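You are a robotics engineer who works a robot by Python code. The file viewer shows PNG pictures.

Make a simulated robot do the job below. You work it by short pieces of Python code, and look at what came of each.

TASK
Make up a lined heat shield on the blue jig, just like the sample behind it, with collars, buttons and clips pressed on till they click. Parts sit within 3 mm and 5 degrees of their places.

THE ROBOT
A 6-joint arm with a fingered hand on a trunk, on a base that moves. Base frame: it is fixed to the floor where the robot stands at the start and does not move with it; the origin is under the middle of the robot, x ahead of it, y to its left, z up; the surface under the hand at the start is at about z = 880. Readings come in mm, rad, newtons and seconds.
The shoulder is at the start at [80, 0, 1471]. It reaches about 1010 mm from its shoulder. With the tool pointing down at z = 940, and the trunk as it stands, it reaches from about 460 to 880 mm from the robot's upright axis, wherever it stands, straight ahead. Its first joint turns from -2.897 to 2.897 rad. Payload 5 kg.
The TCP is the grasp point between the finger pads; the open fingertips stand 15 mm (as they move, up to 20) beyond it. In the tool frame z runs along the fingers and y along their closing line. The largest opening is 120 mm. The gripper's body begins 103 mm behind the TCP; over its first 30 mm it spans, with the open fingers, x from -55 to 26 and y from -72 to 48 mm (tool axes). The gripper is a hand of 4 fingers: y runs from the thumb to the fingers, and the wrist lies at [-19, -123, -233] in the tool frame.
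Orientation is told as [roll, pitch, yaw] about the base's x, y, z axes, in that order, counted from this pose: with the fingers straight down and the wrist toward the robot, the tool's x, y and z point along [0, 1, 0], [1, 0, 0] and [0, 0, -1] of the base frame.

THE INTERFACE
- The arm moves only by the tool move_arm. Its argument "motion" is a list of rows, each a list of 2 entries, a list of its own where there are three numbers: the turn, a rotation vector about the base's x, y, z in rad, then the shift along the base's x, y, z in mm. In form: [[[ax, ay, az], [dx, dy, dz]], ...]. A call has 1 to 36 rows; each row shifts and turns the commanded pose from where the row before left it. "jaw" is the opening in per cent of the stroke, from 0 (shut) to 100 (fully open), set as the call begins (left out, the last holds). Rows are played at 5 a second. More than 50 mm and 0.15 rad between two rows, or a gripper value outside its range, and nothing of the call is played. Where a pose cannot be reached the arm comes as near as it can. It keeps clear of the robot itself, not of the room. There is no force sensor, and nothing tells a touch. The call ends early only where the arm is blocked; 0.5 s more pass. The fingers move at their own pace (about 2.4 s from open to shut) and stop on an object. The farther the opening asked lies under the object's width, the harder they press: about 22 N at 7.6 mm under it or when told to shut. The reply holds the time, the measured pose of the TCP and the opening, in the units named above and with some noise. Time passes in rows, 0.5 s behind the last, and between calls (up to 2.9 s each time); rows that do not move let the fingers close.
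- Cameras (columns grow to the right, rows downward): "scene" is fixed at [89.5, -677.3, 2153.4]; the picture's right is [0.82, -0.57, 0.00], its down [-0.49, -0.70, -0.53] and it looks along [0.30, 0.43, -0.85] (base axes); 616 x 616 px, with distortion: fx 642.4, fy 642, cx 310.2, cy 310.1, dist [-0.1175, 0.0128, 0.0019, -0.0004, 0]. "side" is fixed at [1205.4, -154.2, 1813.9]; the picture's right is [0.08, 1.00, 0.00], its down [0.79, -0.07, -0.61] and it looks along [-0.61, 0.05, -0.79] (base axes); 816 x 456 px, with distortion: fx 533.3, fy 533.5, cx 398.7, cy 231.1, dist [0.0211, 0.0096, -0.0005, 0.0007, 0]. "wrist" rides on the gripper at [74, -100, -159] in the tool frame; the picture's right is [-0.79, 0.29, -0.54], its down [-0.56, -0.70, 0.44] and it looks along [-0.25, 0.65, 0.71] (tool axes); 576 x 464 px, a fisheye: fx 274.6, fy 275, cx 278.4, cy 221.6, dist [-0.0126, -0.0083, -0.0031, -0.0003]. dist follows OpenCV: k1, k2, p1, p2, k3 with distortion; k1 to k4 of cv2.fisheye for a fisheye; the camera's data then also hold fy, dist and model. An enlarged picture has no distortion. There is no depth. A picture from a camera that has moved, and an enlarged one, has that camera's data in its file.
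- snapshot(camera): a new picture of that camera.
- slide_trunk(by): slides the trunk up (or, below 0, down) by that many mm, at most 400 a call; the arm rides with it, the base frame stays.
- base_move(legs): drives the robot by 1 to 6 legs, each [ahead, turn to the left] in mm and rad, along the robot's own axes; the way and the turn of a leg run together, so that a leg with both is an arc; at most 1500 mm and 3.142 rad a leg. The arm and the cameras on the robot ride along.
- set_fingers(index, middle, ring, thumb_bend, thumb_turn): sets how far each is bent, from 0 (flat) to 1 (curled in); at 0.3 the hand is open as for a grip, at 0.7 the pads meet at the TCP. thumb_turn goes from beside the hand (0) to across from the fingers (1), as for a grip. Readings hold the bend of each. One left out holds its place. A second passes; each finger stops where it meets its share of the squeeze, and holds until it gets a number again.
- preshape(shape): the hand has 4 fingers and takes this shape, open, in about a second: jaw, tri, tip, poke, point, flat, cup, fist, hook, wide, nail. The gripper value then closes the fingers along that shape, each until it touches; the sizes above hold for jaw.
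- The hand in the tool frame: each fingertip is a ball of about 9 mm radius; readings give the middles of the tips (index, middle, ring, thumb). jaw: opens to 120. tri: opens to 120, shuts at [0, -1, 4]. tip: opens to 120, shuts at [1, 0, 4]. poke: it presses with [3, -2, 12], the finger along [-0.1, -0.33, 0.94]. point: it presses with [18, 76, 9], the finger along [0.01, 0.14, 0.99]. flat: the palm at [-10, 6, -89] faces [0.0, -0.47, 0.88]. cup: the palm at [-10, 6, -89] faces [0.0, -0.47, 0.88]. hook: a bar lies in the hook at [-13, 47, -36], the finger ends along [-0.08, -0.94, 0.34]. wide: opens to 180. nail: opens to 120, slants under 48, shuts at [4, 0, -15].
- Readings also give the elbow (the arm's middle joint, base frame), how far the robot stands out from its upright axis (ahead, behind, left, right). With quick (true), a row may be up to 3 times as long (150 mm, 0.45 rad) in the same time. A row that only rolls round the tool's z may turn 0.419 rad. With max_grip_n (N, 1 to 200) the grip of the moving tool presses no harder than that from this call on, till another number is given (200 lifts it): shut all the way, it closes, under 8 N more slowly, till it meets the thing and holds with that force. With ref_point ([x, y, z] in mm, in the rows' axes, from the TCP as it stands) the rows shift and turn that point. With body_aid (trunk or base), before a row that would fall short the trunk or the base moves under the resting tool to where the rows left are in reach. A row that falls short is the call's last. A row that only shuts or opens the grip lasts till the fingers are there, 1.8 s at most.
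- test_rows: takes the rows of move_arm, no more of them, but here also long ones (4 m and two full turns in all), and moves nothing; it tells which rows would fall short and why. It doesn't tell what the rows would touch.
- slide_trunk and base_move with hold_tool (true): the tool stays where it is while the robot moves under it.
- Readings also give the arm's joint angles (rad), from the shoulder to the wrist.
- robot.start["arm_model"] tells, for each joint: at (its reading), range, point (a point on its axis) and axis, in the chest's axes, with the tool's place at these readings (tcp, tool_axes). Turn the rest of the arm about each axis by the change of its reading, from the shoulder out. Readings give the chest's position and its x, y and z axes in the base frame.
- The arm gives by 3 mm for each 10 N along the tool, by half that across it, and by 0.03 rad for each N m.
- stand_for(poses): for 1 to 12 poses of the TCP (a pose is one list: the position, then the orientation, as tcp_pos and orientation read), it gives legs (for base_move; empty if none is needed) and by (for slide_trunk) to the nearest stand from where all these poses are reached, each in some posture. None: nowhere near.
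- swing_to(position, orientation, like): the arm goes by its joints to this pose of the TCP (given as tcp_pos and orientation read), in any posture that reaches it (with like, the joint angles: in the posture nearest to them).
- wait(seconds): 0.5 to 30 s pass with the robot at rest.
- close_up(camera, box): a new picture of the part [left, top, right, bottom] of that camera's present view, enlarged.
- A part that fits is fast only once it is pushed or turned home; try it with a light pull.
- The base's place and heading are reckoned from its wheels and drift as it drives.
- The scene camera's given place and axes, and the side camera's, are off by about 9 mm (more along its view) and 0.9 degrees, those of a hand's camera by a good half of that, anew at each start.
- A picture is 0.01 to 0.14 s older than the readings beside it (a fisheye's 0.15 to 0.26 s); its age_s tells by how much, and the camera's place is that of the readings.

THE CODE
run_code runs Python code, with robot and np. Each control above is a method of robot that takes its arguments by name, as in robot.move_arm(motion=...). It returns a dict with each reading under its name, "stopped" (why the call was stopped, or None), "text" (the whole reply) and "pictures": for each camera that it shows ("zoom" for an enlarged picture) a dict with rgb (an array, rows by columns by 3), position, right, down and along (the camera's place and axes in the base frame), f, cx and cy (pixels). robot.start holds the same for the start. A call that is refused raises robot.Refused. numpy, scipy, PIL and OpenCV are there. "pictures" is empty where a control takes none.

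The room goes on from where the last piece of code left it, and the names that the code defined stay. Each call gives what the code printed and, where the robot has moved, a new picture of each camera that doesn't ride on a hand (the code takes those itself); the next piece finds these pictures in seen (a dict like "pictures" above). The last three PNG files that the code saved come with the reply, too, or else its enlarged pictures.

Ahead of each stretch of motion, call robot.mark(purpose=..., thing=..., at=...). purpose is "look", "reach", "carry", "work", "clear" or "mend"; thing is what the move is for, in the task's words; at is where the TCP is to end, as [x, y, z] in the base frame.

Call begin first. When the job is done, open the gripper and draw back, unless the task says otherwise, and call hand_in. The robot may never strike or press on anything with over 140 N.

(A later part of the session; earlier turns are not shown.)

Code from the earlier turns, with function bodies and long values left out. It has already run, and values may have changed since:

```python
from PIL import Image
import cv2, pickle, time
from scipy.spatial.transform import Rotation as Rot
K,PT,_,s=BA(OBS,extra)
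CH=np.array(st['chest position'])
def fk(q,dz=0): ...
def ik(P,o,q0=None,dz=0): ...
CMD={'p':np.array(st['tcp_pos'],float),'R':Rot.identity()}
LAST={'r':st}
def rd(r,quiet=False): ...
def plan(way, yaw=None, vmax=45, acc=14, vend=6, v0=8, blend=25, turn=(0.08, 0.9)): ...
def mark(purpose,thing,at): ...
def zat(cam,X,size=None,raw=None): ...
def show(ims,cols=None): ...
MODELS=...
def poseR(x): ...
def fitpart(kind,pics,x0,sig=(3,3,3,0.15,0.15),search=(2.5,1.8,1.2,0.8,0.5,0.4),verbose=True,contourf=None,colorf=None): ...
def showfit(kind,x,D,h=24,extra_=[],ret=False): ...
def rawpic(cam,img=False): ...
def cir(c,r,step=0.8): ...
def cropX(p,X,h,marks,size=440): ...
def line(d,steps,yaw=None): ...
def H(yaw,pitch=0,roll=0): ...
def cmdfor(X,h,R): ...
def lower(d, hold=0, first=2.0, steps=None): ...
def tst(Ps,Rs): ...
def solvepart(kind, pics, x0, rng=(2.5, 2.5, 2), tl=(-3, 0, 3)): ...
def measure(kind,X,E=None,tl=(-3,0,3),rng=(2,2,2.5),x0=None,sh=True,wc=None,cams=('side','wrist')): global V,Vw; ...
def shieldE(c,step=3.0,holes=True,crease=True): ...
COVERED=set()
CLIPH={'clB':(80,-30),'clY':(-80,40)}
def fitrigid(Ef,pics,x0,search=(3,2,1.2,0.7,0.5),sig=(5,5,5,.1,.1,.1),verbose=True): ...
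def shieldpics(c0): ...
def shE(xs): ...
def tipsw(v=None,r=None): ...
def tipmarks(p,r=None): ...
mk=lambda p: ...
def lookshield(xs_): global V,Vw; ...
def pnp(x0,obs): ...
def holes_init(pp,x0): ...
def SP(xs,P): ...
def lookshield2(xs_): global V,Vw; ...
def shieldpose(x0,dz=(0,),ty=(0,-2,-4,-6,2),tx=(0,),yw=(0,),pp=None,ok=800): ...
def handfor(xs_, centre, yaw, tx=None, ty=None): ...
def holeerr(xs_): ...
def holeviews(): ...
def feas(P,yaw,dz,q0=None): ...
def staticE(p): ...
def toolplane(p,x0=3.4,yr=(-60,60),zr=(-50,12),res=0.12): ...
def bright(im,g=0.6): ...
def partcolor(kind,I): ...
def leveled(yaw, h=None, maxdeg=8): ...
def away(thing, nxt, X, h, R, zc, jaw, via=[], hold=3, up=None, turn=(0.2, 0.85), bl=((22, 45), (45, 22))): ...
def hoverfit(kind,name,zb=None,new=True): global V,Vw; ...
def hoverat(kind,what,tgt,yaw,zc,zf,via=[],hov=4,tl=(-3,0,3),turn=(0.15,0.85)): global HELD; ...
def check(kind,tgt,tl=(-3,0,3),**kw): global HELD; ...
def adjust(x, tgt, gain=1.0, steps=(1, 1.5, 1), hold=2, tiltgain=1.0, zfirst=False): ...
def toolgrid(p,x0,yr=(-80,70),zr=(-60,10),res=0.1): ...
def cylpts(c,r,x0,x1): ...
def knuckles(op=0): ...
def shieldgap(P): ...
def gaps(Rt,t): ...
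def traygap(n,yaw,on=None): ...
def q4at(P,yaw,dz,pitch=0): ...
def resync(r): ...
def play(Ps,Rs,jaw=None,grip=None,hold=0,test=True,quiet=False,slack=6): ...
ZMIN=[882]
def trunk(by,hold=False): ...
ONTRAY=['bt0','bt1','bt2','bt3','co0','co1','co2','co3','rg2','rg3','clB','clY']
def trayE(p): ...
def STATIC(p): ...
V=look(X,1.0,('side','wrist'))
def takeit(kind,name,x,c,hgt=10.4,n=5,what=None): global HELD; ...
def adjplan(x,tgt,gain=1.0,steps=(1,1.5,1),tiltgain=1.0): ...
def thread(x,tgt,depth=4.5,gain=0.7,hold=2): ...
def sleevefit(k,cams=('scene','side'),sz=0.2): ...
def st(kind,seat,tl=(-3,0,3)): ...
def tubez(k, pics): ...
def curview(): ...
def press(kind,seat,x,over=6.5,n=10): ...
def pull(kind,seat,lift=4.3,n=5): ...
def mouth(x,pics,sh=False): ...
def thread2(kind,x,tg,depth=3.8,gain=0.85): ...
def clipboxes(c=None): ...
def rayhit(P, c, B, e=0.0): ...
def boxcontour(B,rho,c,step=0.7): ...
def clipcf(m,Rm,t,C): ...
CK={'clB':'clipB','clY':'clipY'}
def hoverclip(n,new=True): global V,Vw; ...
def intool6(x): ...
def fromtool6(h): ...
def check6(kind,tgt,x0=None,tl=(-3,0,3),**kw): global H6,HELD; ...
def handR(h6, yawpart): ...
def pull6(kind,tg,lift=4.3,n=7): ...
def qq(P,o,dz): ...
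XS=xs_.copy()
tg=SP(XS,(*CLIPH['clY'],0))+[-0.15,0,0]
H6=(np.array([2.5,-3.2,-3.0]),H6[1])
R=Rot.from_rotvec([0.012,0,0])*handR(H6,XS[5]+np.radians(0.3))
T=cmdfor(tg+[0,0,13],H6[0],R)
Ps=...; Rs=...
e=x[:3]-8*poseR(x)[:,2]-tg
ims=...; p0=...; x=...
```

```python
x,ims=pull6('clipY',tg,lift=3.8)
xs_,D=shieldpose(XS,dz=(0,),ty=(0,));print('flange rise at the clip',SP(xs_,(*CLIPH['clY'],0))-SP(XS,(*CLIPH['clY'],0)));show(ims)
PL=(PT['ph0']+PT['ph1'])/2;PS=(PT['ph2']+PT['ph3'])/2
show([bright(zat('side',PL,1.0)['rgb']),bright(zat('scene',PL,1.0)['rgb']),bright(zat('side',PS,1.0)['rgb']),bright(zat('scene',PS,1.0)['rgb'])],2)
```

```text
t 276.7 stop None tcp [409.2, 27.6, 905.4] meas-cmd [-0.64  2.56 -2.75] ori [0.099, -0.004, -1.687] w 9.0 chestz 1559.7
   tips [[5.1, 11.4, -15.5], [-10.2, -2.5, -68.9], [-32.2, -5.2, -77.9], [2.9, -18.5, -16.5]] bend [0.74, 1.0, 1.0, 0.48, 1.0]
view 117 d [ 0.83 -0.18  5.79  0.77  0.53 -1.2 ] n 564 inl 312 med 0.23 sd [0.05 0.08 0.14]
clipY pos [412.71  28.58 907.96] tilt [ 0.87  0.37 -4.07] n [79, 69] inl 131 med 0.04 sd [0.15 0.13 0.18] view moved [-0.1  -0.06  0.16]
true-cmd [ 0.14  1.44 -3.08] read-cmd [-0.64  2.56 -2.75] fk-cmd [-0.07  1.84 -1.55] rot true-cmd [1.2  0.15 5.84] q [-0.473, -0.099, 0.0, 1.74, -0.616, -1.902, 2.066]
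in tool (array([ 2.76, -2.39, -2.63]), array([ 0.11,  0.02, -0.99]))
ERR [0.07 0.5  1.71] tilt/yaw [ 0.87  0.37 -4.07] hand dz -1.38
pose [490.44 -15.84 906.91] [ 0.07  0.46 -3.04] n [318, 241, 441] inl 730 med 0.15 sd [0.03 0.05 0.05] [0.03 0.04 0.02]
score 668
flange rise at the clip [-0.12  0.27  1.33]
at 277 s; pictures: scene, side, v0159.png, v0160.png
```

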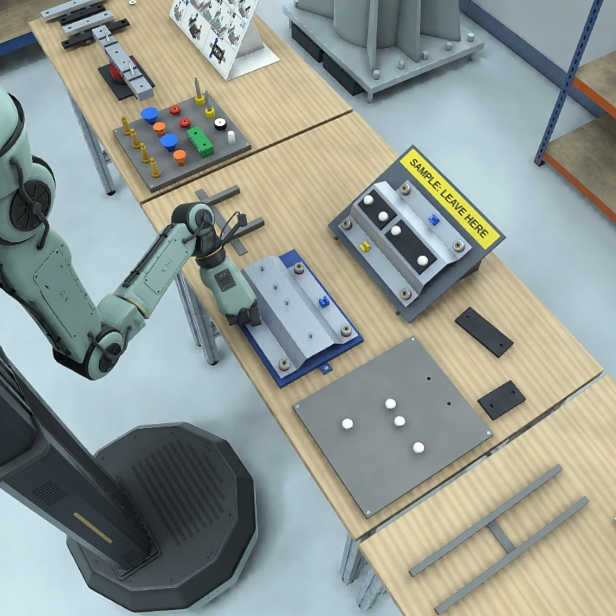

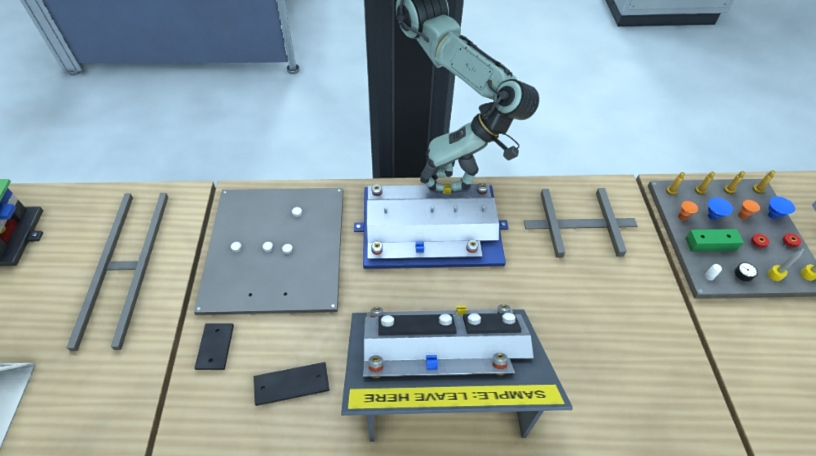

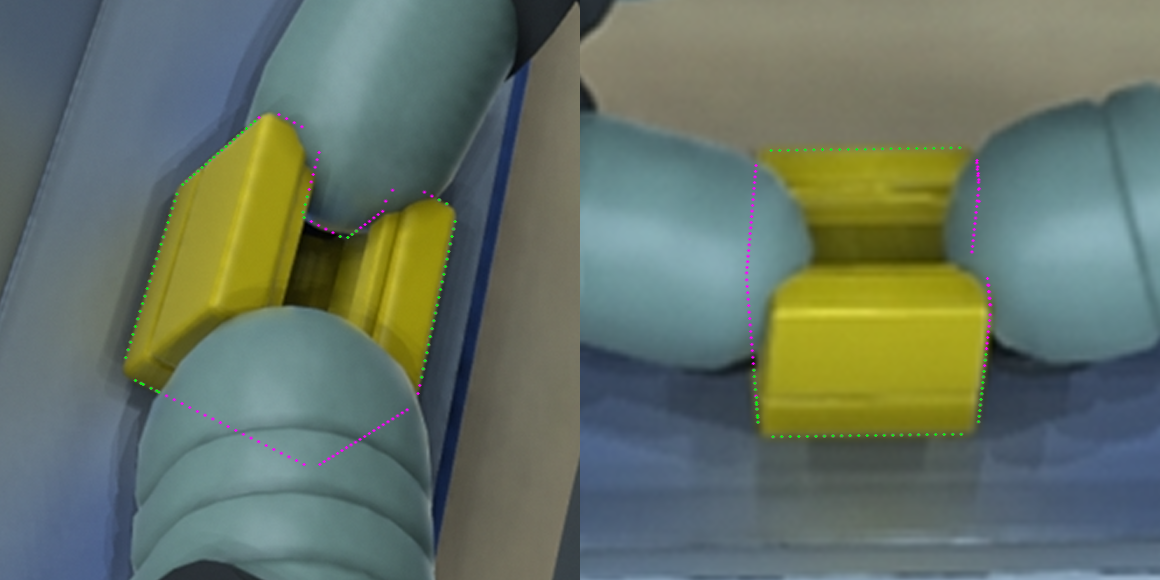

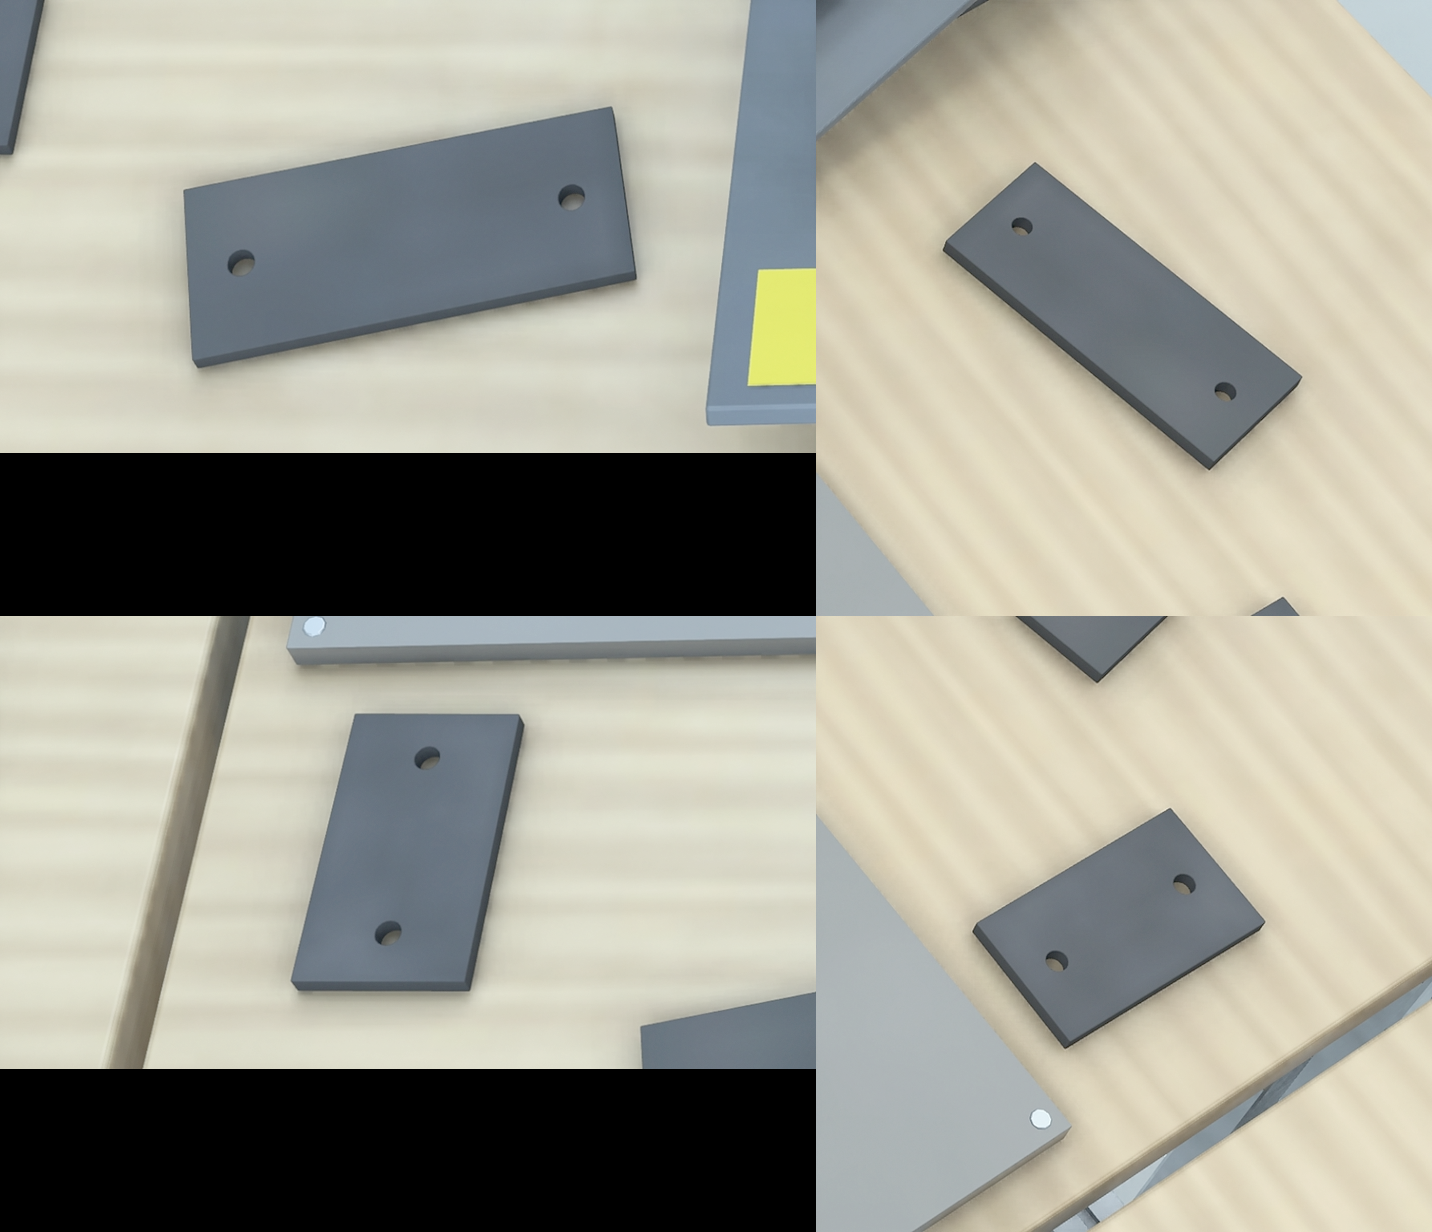

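```python
r=play(*line([0,0,-2.7],[1.6,1.1]),test=False,quiet=True)
STUD={i:SP(XS,(0,y_,25.4)) for i,y_ in enumerate((-100,0,50,110))};print(STUD)
def q2(P,o,dz):
    q,ex,ok=qq(P,o,dz);return '%s q2 %.2f q4 %.2f q6 %.2f ex %d'%('ok' if ok else 'NO',q[1],q[3],q[5],ex)
for dz in(-120,-160,-200,-240):
    print('dz',dz)
    print('  long pick ',q2([830.8,-315,877],(0,0,7.3),dz),'| short pick',q2([742.4,-459,877],(0,0,-94.7),dz),'| leaned',q2([742.4,-459,877],(6,0,-94.7),dz))
    for z in(930,965): print('  place',z,q2([488,-69,z],(0,0,-3),dz),'|',q2([495,61,z],(0,0,-3),dz))
    for yw in(-3,-30,-45): print('  buttons yaw',yw,[q2(np.r_[STUD[i][:2],965],(0,0,yw),dz) for i in(0,3)])
for n in ONTRAY: print(n,PT[n][:2],[(y,traygap(n,y)) for y in(0,-15,-30,-45,-60)])
```

```text
{0: array([ 485.52, -115.86,  931.53]), 1: array([490.65, -15.99, 931.57]), 2: array([493.22,  33.94, 931.6 ]), 3: array([496.29,  93.86, 931.63])}
dz -120
  long pick  NO q2 1.15 q4 0.21 q6 -0.85 ex 419 | short pick NO q2 1.15 q4 0.21 q6 -1.11 ex 423 | leaned NO q2 1.15 q4 0.21 q6 -1.07 ex 421
  place 930 ok q2 -0.01 q4 2.39 q6 -1.75 ex 113 | ok q2 -0.01 q4 2.40 q6 -1.75 ex 113
  place 965 ok q2 0.06 q4 2.45 q6 -1.88 ex 142 | ok q2 0.06 q4 2.45 q6 -1.88 ex 143
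  buttons yaw -3 ['ok q2 0.09 q4 2.41 q6 -1.88 ex 149', 'ok q2 0.08 q4 2.43 q6 -1.88 ex 148']
  buttons yaw -30 ['ok q2 0.07 q4 2.44 q6 -1.88 ex 144', 'ok q2 0.14 q4 2.35 q6 -2.01 ex 164']
  buttons yaw -45 ['ok q2 0.09 q4 2.41 q6 -1.94 ex 154', 'ok q2 0.19 q4 2.27 q6 -2.11 ex 181']
dz -160
  long pick  ok q2 1.15 q4 0.34 q6 -0.99 ex 418 | short pick NO q2 1.21 q4 0.21 q6 -1.19 ex 430 | leaned ok q2 1.05 q4 0.54 q6 -1.27 ex 408
  place 930 ok q2 0.08 q4 2.45 q6 -1.89 ex 146 | ok q2 0.08 q4 2.46 q6 -1.89 ex 148
  place 965 ok q2 0.16 q4 2.50 q6 -2.02 ex 180 | ok q2 0.16 q4 2.50 q6 -2.02 ex 182
  buttons yaw -3 ['ok q2 0.19 q4 2.46 q6 -2.02 ex 184', 'ok q2 0.18 q4 2.47 q6 -2.02 ex 186']
  buttons yaw -30 ['ok q2 0.17 q4 2.49 q6 -2.03 ex 183', 'ok q2 0.23 q4 2.40 q6 -2.12 ex 197']
  buttons yaw -45 ['ok q2 0.19 q4 2.46 q6 -2.07 ex 192', 'ok q2 0.27 q4 2.32 q6 -2.20 ex 209']
dz -200
  long pick  ok q2 1.10 q4 0.56 q6 -1.14 ex 412 | short pick NO q2 1.26 q4 0.21 q6 -1.26 ex 435 | leaned ok q2 1.04 q4 0.68 q6 -1.37 ex 407
  place 930 ok q2 0.18 q4 2.50 q6 -2.04 ex 185 | ok q2 0.18 q4 2.50 q6 -2.04 ex 188
  place 965 ok q2 0.28 q4 2.53 q6 -2.17 ex 223 | ok q2 0.28 q4 2.53 q6 -2.17 ex 226
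  buttons yaw -3 ['ok q2 0.30 q4 2.49 q6 -2.16 ex 222', 'ok q2 0.29 q4 2.51 q6 -2.17 ex 227']
  buttons yaw -30 ['ok q2 0.28 q4 2.52 q6 -2.17 ex 225', 'ok q2 0.33 q4 2.43 q6 -2.23 ex 232']
  buttons yaw -45 ['ok q2 0.30 q4 2.50 q6 -2.20 ex 234', 'ok q2 0.37 q4 2.35 q6 -2.29 ex 241']
dz -240
  long pick  ok q2 1.11 q4 0.66 q6 -1.24 ex 413 | short pick ok q2 1.19 q4 0.48 q6 -1.42 ex 429 | leaned ok q2 1.05 q4 0.76 q6 -1.46 ex 409
  place 930 ok q2 0.29 q4 2.53 q6 -2.19 ex 228 | ok q2 0.29 q4 2.54 q6 -2.19 ex 232
  place 965 ok q2 0.41 q4 2.55 q6 -2.32 ex 268 | ok q2 0.40 q4 2.55 q6 -2.32 ex 272
  buttons yaw -3 ['ok q2 0.42 q4 2.51 q6 -2.30 ex 262', 'ok q2 0.41 q4 2.53 q6 -2.30 ex 271']
  buttons yaw -30 ['ok q2 0.41 q4 2.55 q6 -2.31 ex 270', 'ok q2 0.44 q4 2.45 q6 -2.33 ex 269']
  buttons yaw -45 ['ok q2 0.42 q4 2.52 q6 -2.32 ex 278', 'ok q2 0.47 q4 2.37 q6 -2.36 ex 274']
bt0 [ 539.4  -329.25] [(0, (18, 'bt1')), (-15, (19, 'bt1')), (-30, (17, 'bt1')), (-45, (12, 'bt1')), (-60, (5, 'bt1'))]
bt1 [ 530.4  -370.97] [(0, (19, 'bt0')), (-15, (20, 'bt0')), (-30, (18, 'bt0')), (-45, (13, 'bt0')), (-60, (6, 'bt0'))]
bt2 [ 438.81 -312.6 ] [(0, (35, 'bt0')), (-15, (35, 'bt0')), (-30, (37, 'bt0')), (-45, (42, 'bt1')), (-60, (46, 'bt1'))]
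bt3 [ 525.35 -437.78] [(0, (44, 'bt1')), (-15, (43, 'bt1')), (-30, (38, 'bt1')), (-45, (28, 'bt1')), (-60, (15, 'bt1'))]
at 277 s; pictures: scene, side
```

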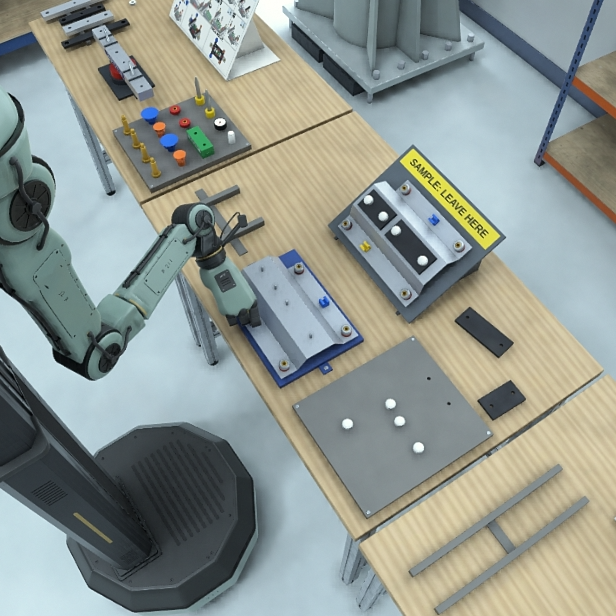

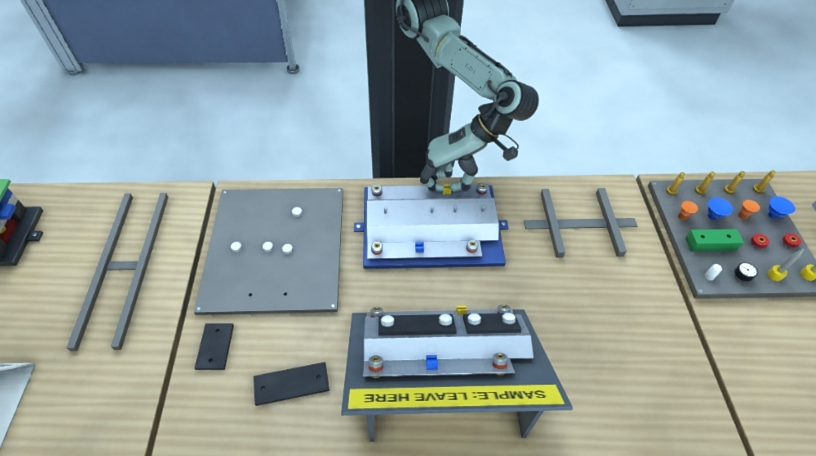

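```python
PLc=(PT['ph0']+PT['ph1'])/2;v=PT['ph0']-PT['ph1'];yawL=np.degrees(np.arctan2(v[1],v[0]))-90;print(PLc,yawL)
p0=CMD['p'].copy();Rm_=H(-25)
Ps,Rs=plan([[p0[0],p0[1],935],[445,-70,968],[660,-265,965]],Rm_,blend=[(12,30),(60,80)],v0=6,acc=12,vend=8,turn=(0.06,0.98))
t_=tst(Ps,Rs);print(len(Ps),t_)
for P,R_ in zip(Ps,Rs):
    e=R_.as_euler('xyz',degrees=True);print(P.round(),e.round(),q2(P,e,89))
print(q2(Ps[-1],(0,0,-25),-195),q2([830.8,-315,890],(0,0,7.3),-195),q2([830.8,-315,877],(0,0,7.3),-195))
```

```text
[ 830.78 -311.89  888.13] 7.290241584051728
14 every row is in reach
[410.  25. 911.] [  6.  -0. -97.] ok q2 -0.10 q4 1.76 q6 -1.91 ex 77
[410.  24. 927.] [  6.  -0. -97.] ok q2 -0.10 q4 1.80 q6 -1.95 ex 77
[418.   4. 942.] [  6.  -1. -92.] ok q2 -0.12 q4 1.87 q6 -1.91 ex 68
[431. -30. 954.] [  5.  -1. -85.] ok q2 -0.16 q4 1.93 q6 -1.80 ex 55
[450. -64. 962.] [  4.  -1. -78.] ok q2 -0.16 q4 1.96 q6 -1.67 ex 52
[474. -94. 966.] [  4.  -1. -71.] ok q2 -0.14 q4 1.96 q6 -1.54 ex 61
[ 503. -122.  967.] [  3.  -1. -63.] ok q2 -0.10 q4 1.92 q6 -1.42 ex 78
[ 532. -149.  967.] [  2.  -1. -56.] ok q2 -0.04 q4 1.86 q6 -1.32 ex 102
[ 561. -175.  966.] [  2.  -1. -48.] ok q2 0.03 q4 1.78 q6 -1.24 ex 128
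[ 590. -202.  966.] [  1.  -1. -41.] ok q2 0.11 q4 1.69 q6 -1.18 ex 158
[ 620. -228.  966.] [  1.  -0. -34.] ok q2 0.20 q4 1.57 q6 -1.13 ex 189
[ 641. -248.  965.] [  0.  -0. -28.] ok q2 0.28 q4 1.47 q6 -1.10 ex 213
[ 655. -260.  965.] [  0.   0. -25.] ok q2 0.32 q4 1.40 q6 -1.08 ex 229
[ 660. -265.  965.] [  0.   0. -25.] ok q2 0.34 q4 1.37 q6 -1.07 ex 234
ok q2 0.61 q4 1.82 q6 -1.79 ex 317 ok q2 1.10 q4 0.58 q6 -1.16 ex 412 ok q2 1.10 q4 0.54 q6 -1.13 ex 412
at 277 s; pictures: scene, side
```

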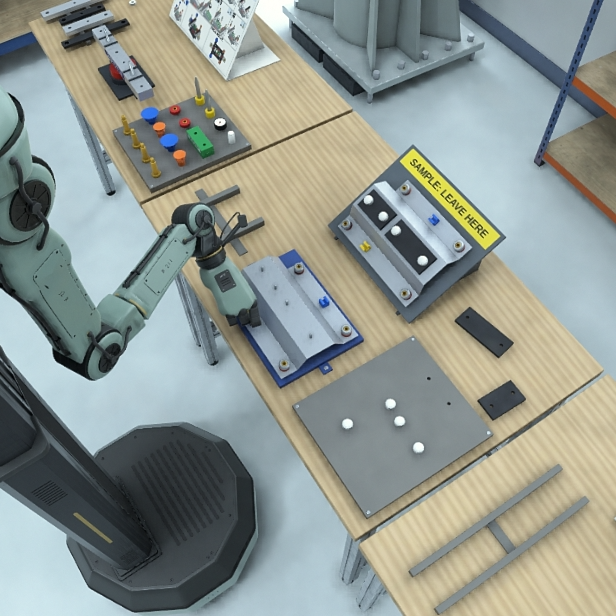

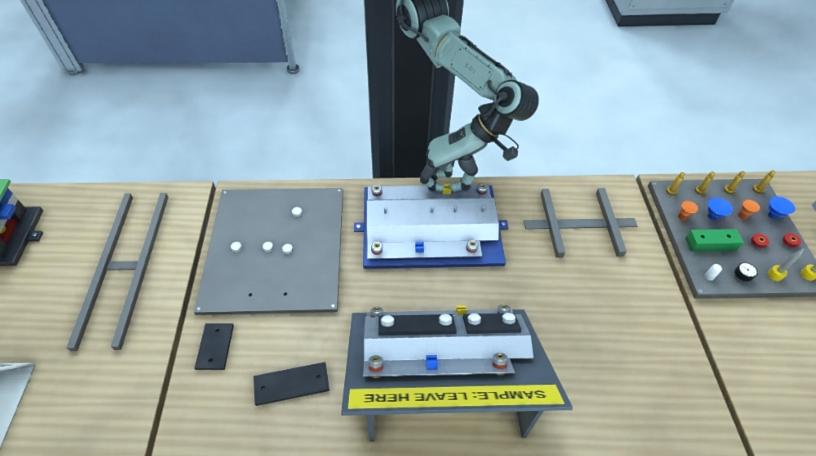

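```python
mark('clear','yellow clip',p0+[0,0,25]);play([],[],jaw=25,hold=1,quiet=True)
mark('reach','long pad',[831,-315,880])
r=play(Ps,Rs)
print(LAST['r']['trunk travel left (down, up)'])
r=trunk(-288,hold=True);print(r['text'])
xs_,D=shieldpose(XS,dz=(0,),ty=(0,));print(xs_[:3]-XS[:3],np.degrees(xs_[3:]-XS[3:]))
ims=[]
for n in CK:
    Xp=SP(xs_,(*CLIPH[n],0));pb=[zat(c_,Xp+[0,0,8]) for c_ in('side','scene')];xb,D=fitpart(CK[n],pb,np.r_[Xp+[0,0,0.2],0,0,xs_[5]],sig=(1,1,.3,.02,.02,.1),search=(1,0.7,0.5));print(xb[:3]-Xp);ims+=[cv2.resize(i,(440,440)) for i in showfit(CK[n],xb,D,ret=True)]
show(ims)
```

```text
t 282.3 stop None tcp [659.6, -264.0, 962.8] meas-cmd [-0.4  1.  -2.2] ori [-0.002, 0.003, -0.433] w 29.7 chestz 1559.7
   tips [[2.8, 24.4, -15.0], [-11.4, -4.2, -54.7], [-32.5, -7.8, -65.4], [2.3, -24.6, -15.8]] bend [0.71, 0.93, 0.95, 0.48, 1.0]
[-839.0, 1.0]
t 286.9 stop None tcp [659.1, -263.9, 963.3] meas-cmd [-0.9  1.1 -1.7] ori [-0.002, 0.001, -0.435] w 29.7 chestz 1275.1
   tips [[2.8, 24.4, -15.0], [-11.4, -4.2, -54.7], [-32.5, -7.8, -65.4], [2.3, -24.6, -15.8]] bend [0.71, 0.93, 0.95, 0.48, 1.0]
Traceback (most recent call last):
  File "code175", line 5, in <module>
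    r=trunk(-288,hold=True);print(r['text'])
  File "code113", line 31, in trunk
    assert not r['stopped'] and abs(dz-by)<3,(r['text'],dz)
           ^^^^^^^^^^^^^^^^^^^^^^^^^^^^^^^^^
AssertionError: ('clock: 286.9\ntcp_pos: [659.1, -263.9, 963.3]\norientation: [-0.002, 0.001, -0.435]\nwidth: 29.7\nshape: nail\nbend: [0.71, 0.93, 0.95, 0.48, 1.0]\nfingertips: [[2.8, 24.4, -15.0], [-11.4, -4.2, -54.7], [-32.5, -7.8, -65.4], [2.3, -24.6, -15.8]]\njoint angles: [0.463, 0.607, 0.0, 1.829, 0.016, -1.792, -0.021]\nelbow: [316.0, -117.6, 963.2]\ntrunk travel left (down, up): [-551.0, 289.0]\nrobot x, y, heading: [4.6, 4.5, 0.001]\nstands out: [732.0, 296.0, 338.0, 338.0]\nchest position: [-0.4, -0.0, 1275.1]\nchest axes: [[1.0, 0.0, -0.0001], [0.0, 1.0, 0.0001], [0.0001, -0.0001, 1.0]]', -284.60000000000014)
at 287 s; pictures: scene, side
```

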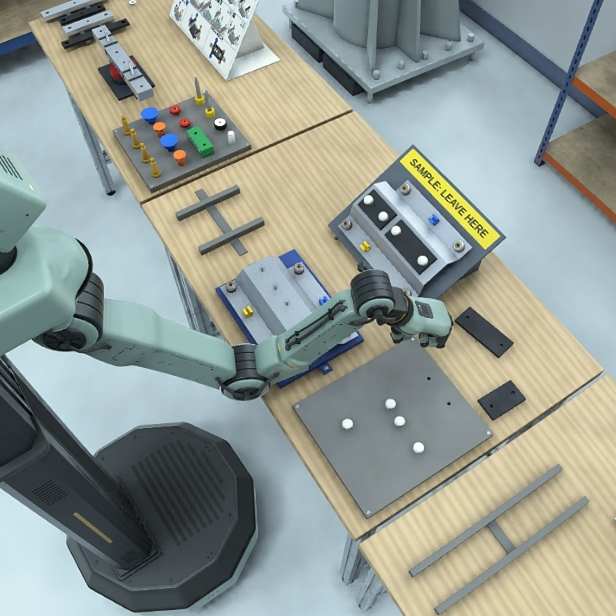

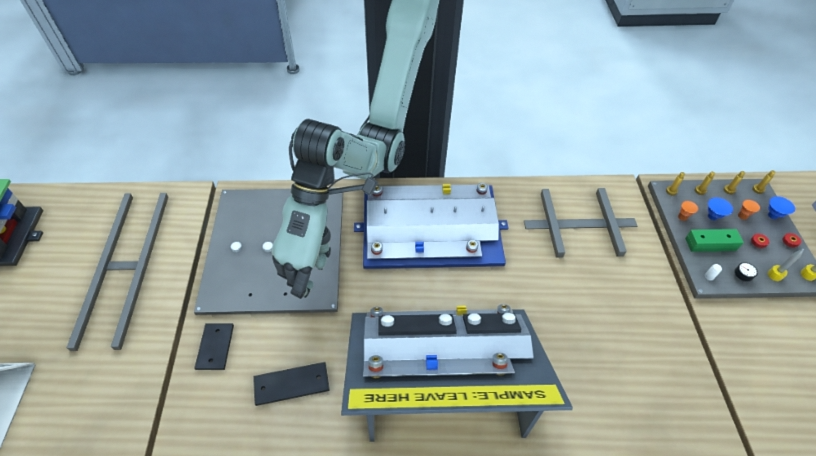

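```python
def trunk(by,hold=False):
    lo,hi=LAST['r']['trunk travel left (down, up)'];assert lo+3<by<hi-3,('trunk travel',lo,hi)
    r=robot.slide_trunk(by=by,hold_tool=True) if hold else robot.slide_trunk(by=by)
    dz=r['trunk travel left (down, up)'][0]*-1+lo
    if not hold: CMD['p']=CMD['p']+[0,0,dz]
    rd(r)
    assert not r['stopped'] and abs(dz-by)<2,(r['text'],dz)
    return r
def DZ(): return LAST['r']['chest position'][2]-CH[2]
def obst(P):
    x_,y_=P[...,0],P[...,1];h=np.where(x_>335,884,0.)
    h=np.where((x_>350)&(x_<690)&(y_<-205)&(y_>-510),905,h);h=np.where((x_>372)&(x_<612)&(y_>-185)&(y_<150),925,h);h=np.where((x_>440)&(x_<545)&(y_>-160)&(y_<130),952,h)
    return np.where((x_>680)&(y_>-215)&(y_<190),915+np.clip(x_-690,0,230)*0.68,h)
def armgap(Ps,Rs,dz=None):
    dz=DZ() if dz is None else dz;q=np.array(LAST['r']['joint angles']);out=[]
    g=np.array([[a,b,0] for a in(-55,0,55) for b in(-55,0,55)])
    for P,R_ in zip(Ps,Rs):
        q,c_=ik(P,R_.as_euler('xyz'),q,dz);pts=fk(q,dz)[2];seg_=np.r_[np.linspace(pts[1],pts[3],6),np.linspace(pts[3],pts[5],8)]
        out.append((round(float((seg_[:,None,2]-52-obst(seg_[:,None]+g)).min())),round(q[3],2),round(q[5],2)))
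    return out
xs_,D=shieldpose(XS,dz=(0,),ty=(0,));print(xs_[:3]-XS[:3],np.degrees(xs_[3:]-XS[3:]));XS=xs_.copy()
ims=[]
for n in CK:
    Xp=SP(xs_,(*CLIPH[n],0));pb=[zat(c_,Xp+[0,0,8]) for c_ in('side','scene')];xb,D=fitpart(CK[n],pb,np.r_[Xp+[0,0,0.2],0,0,xs_[5]],sig=(1,1,.3,.02,.02,.1),search=(1,0.7,0.5));print(xb[:3]-Xp);ims+=[cv2.resize(i,(440,440)) for i in showfit(CK[n],xb,D,ret=True)]
PAD={'padL':(66,50),'padS':(46,30)};PW=27.0;PH=6.0
def padcf(m,Rm,t,C):
    c=Rm.T@(C-t);L,hy=m['L'],m['hy'];P,T_=boxcontour([(np.array([-PW,-L,0.]),np.array([PW,L,PH]))],0.1,c,1.5);Ps=[P];Ts=[T_]
    for s in(-1,1):
        for z,zo in((0,PH),(PH,0)):
            Q,Tq=cir((0,s*hy,z),4.0,0.7);O=Q+(c-Q)*((zo-z)/(c[2]-Q[:,2]))[:,None];ok=np.hypot(O[:,0],O[:,1]-s*hy)<3.9;Ps.append(Q[ok]);Ts.append(Tq[ok])
    return np.concatenate(Ps),np.concatenate(Ts)
for n,(L,hy) in PAD.items(): MODELS[n]={'cf':padcf,'L':L,'hy':hy}
_pc2=partcolor
def partcolor(kind,I): return (I.max(-1)<85) if kind[:3]=='pad' else _pc2(kind,I)
ZTB=882.2;PX={}
for n,(a,b) in {'padL':('ph0','ph1'),'padS':('ph2','ph3')}.items():
    c0=(PT[a]+PT[b])/2;v=PT[a]-PT[b];th=np.arctan2(v[1],v[0])-np.pi/2;th=th if n=='padL' else th-np.pi
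    pp=[zat(c_,c0) for c_ in('side','scene')];PX[n],D=fitpart(n,pp,np.r_[c0[:2],ZTB,0,0,th],sig=(2,2,1,.01,.01,.05),search=(1,0.7,0.5));ims+=[cv2.resize(i,(440,440)) for i in showfit(n,PX[n],D,h=75,ret=True)]
show(ims,4)
```

```text
pose [490.39 -16.44 906.18] [ 0.01 -0.02 -2.98] n [158, 281, 457] inl 678 med 0.14 sd [0.03 0.05 0.06] [0.04 0.04 0.02]
score 604
[-0.24 -0.46  0.01] [-0.02 -0.06 -0.04]
clipB pos [568.67 -50.48 906.64] tilt deg [ 0.2   0.03 -3.58] n [153, 91] inl 236 med 0.06 sd [0.08 0.05 0.07] [0.28 0.48 0.23]
[-0.05  0.08  0.44]
clipY pos [412.53  27.71 906.64] tilt deg [ 0.07  0.34 -3.63] n [127, 161] inl 264 med 0.05 sd [0.06 0.05 0.06] [0.32 0.34 0.22]
[-0.04  0.05  0.47]
padL pos [ 830.81 -311.92  881.39] tilt deg [ 0.32 -0.95  7.38] n [308, 300] inl 377 med 0.15 sd [0.02 0.02 0.04] [0.06 0.11 0.03]
padS pos [ 745.85 -459.    881.57] tilt deg [ -0.84   0.11 -94.7 ] n [250, 246] inl 318 med 0.16 sd [0.03 0.02 0.05] [0.17 0.09 0.04]
at 287 s; pictures: v0161.png
```

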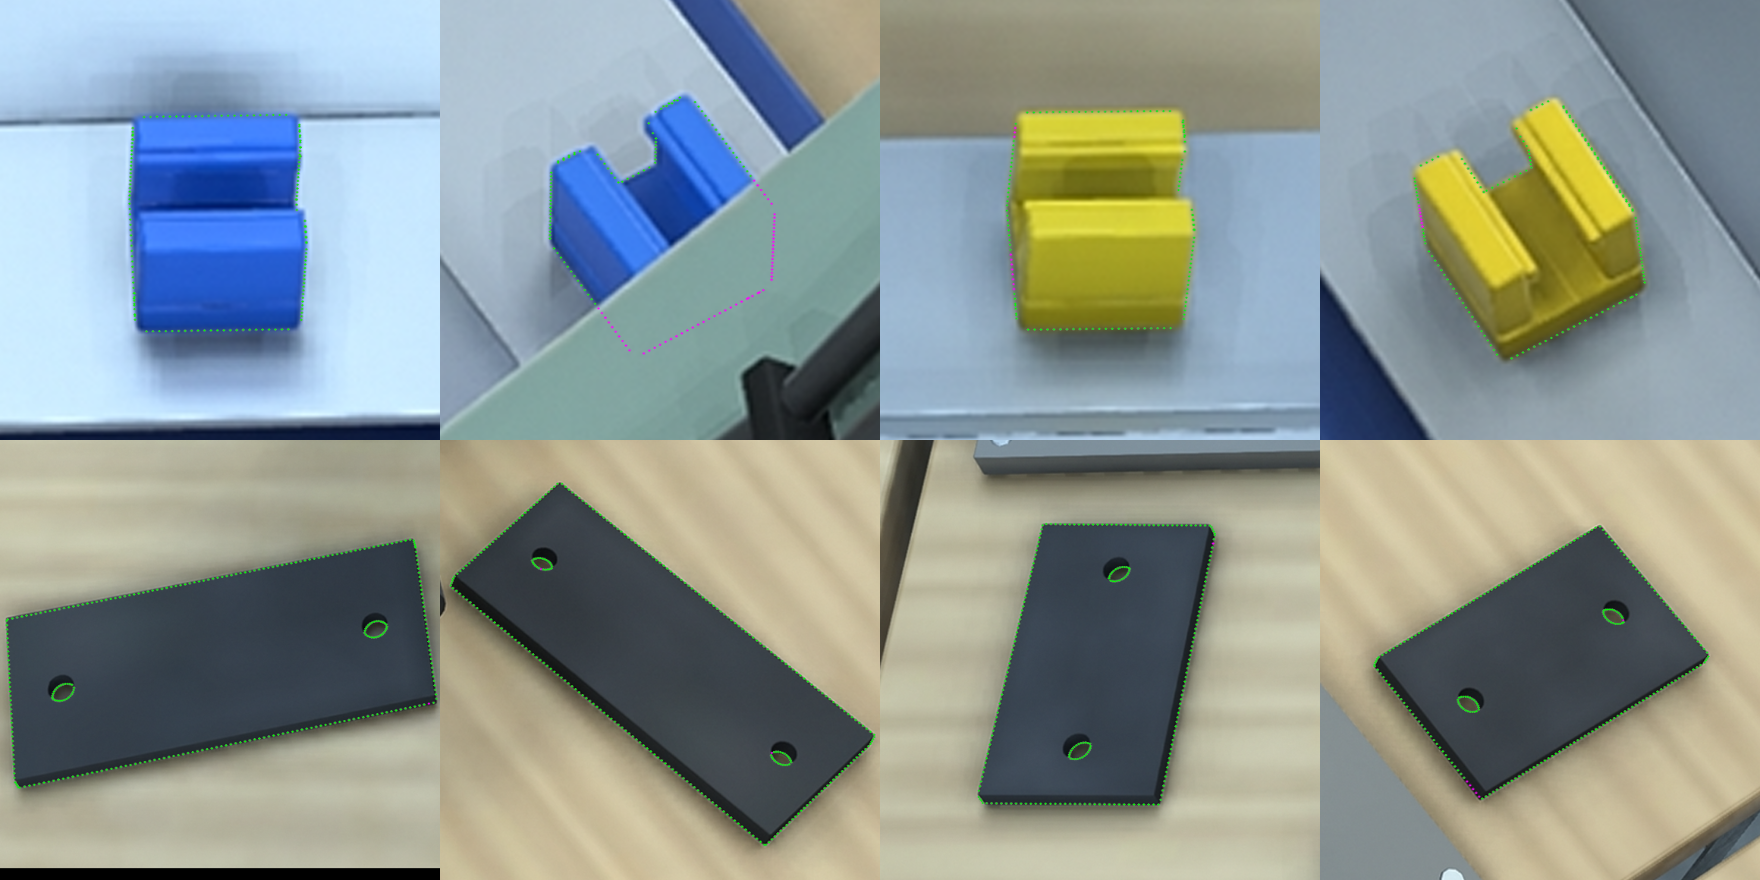

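```python
import inspect
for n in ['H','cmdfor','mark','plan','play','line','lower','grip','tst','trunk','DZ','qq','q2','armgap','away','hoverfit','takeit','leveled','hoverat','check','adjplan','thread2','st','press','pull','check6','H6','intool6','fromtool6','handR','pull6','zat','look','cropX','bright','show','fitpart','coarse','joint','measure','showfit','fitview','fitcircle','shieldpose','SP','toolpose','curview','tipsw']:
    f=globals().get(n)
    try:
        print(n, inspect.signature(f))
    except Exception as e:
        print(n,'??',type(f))
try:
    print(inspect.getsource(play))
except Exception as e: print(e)
print(PX, CMD, ZMIN, PW)
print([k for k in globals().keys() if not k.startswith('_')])
```

```text
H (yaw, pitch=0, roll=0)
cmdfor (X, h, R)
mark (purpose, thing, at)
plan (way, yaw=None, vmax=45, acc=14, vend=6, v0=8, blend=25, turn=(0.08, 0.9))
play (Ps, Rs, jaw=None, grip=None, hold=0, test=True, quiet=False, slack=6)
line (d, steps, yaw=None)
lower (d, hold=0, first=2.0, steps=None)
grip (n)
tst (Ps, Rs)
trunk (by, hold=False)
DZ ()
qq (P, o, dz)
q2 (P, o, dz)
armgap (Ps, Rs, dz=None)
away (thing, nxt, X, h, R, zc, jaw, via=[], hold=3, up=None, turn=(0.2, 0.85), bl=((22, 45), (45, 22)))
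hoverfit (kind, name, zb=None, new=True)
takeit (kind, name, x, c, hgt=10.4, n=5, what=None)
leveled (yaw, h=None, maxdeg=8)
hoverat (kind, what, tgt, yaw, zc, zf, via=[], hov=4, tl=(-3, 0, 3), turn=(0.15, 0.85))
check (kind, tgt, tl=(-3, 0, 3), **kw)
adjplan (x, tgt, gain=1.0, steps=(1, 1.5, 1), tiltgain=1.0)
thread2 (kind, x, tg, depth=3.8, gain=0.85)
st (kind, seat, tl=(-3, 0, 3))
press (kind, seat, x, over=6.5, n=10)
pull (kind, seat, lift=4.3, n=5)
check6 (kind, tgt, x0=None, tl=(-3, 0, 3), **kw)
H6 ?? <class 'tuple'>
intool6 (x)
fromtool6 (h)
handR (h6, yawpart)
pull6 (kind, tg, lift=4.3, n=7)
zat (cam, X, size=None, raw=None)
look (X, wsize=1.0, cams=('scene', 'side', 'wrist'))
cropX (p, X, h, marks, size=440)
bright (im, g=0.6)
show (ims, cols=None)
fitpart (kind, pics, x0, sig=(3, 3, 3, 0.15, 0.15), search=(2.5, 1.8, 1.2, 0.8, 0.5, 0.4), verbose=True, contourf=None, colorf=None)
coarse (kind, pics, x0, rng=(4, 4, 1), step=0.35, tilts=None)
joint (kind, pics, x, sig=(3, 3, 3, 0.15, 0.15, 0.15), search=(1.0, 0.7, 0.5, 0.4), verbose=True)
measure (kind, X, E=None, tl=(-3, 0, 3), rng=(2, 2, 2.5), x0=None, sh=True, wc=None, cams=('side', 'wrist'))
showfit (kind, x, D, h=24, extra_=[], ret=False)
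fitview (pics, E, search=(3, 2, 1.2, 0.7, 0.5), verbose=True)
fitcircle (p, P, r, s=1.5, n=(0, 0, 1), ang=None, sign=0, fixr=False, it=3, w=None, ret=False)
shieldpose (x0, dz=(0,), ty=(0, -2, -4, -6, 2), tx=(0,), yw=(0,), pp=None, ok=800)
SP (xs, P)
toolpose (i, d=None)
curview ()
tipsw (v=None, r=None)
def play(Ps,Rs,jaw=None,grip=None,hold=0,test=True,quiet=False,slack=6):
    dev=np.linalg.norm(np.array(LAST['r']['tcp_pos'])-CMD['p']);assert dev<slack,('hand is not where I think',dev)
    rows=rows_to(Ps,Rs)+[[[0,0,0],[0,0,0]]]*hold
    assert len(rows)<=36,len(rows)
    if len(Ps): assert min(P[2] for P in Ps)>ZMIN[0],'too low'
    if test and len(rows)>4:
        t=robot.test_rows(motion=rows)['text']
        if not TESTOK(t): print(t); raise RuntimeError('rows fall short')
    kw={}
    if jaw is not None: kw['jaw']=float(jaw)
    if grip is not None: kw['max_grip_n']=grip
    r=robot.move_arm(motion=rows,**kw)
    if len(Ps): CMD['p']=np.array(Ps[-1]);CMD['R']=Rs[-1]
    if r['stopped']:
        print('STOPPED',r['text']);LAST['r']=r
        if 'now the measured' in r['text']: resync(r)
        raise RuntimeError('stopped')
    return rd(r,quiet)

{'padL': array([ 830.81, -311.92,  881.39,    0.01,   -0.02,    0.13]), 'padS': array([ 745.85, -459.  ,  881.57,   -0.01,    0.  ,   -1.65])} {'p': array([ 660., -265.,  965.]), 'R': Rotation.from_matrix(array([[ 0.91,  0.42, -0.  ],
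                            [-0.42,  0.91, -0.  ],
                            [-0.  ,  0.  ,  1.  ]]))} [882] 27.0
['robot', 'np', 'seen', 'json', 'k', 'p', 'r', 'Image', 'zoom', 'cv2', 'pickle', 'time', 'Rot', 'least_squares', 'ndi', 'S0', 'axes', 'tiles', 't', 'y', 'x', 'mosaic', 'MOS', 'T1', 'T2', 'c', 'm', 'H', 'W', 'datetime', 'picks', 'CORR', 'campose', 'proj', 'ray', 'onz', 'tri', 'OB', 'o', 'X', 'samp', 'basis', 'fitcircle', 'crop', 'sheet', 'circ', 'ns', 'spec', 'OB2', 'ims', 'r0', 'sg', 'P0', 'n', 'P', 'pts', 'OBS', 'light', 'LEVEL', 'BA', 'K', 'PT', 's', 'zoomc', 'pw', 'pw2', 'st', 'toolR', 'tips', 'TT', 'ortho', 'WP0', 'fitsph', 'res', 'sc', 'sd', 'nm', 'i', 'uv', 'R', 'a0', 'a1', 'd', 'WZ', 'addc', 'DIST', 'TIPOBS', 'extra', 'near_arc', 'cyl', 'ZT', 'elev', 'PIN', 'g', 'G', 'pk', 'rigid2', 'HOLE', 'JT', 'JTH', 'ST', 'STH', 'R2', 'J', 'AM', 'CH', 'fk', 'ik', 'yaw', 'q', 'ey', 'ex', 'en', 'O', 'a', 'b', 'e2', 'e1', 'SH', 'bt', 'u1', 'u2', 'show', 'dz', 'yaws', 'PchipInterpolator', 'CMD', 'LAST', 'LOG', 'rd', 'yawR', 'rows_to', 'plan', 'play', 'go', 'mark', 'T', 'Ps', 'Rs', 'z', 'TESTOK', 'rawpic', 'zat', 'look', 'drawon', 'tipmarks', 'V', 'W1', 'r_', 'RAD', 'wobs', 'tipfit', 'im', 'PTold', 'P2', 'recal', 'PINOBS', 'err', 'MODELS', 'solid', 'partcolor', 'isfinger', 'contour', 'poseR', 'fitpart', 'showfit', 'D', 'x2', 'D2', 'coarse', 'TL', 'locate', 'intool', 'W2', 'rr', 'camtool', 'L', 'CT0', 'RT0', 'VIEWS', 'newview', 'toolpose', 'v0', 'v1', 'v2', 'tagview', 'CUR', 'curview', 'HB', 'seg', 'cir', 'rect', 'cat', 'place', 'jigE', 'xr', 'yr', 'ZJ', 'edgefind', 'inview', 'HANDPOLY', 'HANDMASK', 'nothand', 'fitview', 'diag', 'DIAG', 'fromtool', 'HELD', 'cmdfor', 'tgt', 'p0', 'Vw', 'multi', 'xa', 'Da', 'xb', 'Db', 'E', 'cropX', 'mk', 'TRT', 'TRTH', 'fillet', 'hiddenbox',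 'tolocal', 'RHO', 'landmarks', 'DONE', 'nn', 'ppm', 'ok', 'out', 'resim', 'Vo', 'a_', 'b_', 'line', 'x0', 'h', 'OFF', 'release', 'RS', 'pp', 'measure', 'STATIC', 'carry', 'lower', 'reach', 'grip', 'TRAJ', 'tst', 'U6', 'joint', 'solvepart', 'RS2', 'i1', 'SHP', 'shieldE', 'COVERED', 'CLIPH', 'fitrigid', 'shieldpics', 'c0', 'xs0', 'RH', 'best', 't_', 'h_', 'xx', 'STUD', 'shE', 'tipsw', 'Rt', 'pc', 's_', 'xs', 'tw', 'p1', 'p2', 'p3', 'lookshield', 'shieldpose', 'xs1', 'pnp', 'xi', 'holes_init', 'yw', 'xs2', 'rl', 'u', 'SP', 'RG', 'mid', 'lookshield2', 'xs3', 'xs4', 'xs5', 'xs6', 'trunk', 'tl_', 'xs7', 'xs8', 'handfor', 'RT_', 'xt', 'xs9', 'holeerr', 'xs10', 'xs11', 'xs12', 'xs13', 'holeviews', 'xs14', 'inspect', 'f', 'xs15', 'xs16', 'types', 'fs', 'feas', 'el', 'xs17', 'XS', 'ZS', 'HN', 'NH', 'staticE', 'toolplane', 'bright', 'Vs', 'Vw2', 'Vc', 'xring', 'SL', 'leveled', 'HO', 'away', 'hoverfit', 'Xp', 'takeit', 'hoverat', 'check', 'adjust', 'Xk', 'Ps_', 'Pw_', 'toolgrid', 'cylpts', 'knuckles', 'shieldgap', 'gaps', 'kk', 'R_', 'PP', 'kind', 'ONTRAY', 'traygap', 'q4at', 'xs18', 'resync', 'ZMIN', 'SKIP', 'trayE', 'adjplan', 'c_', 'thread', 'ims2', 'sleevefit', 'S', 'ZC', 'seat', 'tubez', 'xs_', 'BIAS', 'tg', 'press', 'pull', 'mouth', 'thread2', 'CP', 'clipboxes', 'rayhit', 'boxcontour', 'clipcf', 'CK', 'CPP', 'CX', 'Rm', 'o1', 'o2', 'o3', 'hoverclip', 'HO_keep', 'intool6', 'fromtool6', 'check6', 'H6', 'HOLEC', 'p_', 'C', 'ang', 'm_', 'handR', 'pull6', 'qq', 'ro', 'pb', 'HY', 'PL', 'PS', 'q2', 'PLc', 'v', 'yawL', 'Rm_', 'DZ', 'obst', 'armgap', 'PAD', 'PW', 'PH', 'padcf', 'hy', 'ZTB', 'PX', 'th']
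at 287 s; pictures: none, as the robot has not moved
```

```python
a=zat('side',np.r_[PX['padL'][:3]],1.3);b=zat('side',np.r_[PX['padS'][:3]],1.3);c=zat('side',[790,0,930],2.2);d=zat('side',[490,-16,930],2.2)
for i,p in enumerate([a,b,c,d]): print(p['rgb'].shape)
im=np.vstack([np.hstack([a['rgb'],b['rgb']]),np.hstack([c['rgb'],d['rgb']])]);Image.fromarray(im).save('o.png')
Image.fromarray(rawpic('scene')['rgb']).save('s.png');Image.fromarray(rawpic('wrist')['rgb']).save('w.png')
```

```text
(453, 816, 3)
(453, 816, 3)
(453, 816, 3)
(453, 816, 3)
Traceback (most recent call last):
  File "code180", line 4, in <module>
    Image.fromarray(rawpic('scene')['rgb']).save('s.png');Image.fromarray(rawpic('wrist')['rgb']).save('w.png')
                    ~~~~~~~~~~~~~~~^^^^^^^
KeyError: 'rgb'
at 287 s; pictures: o.png
```

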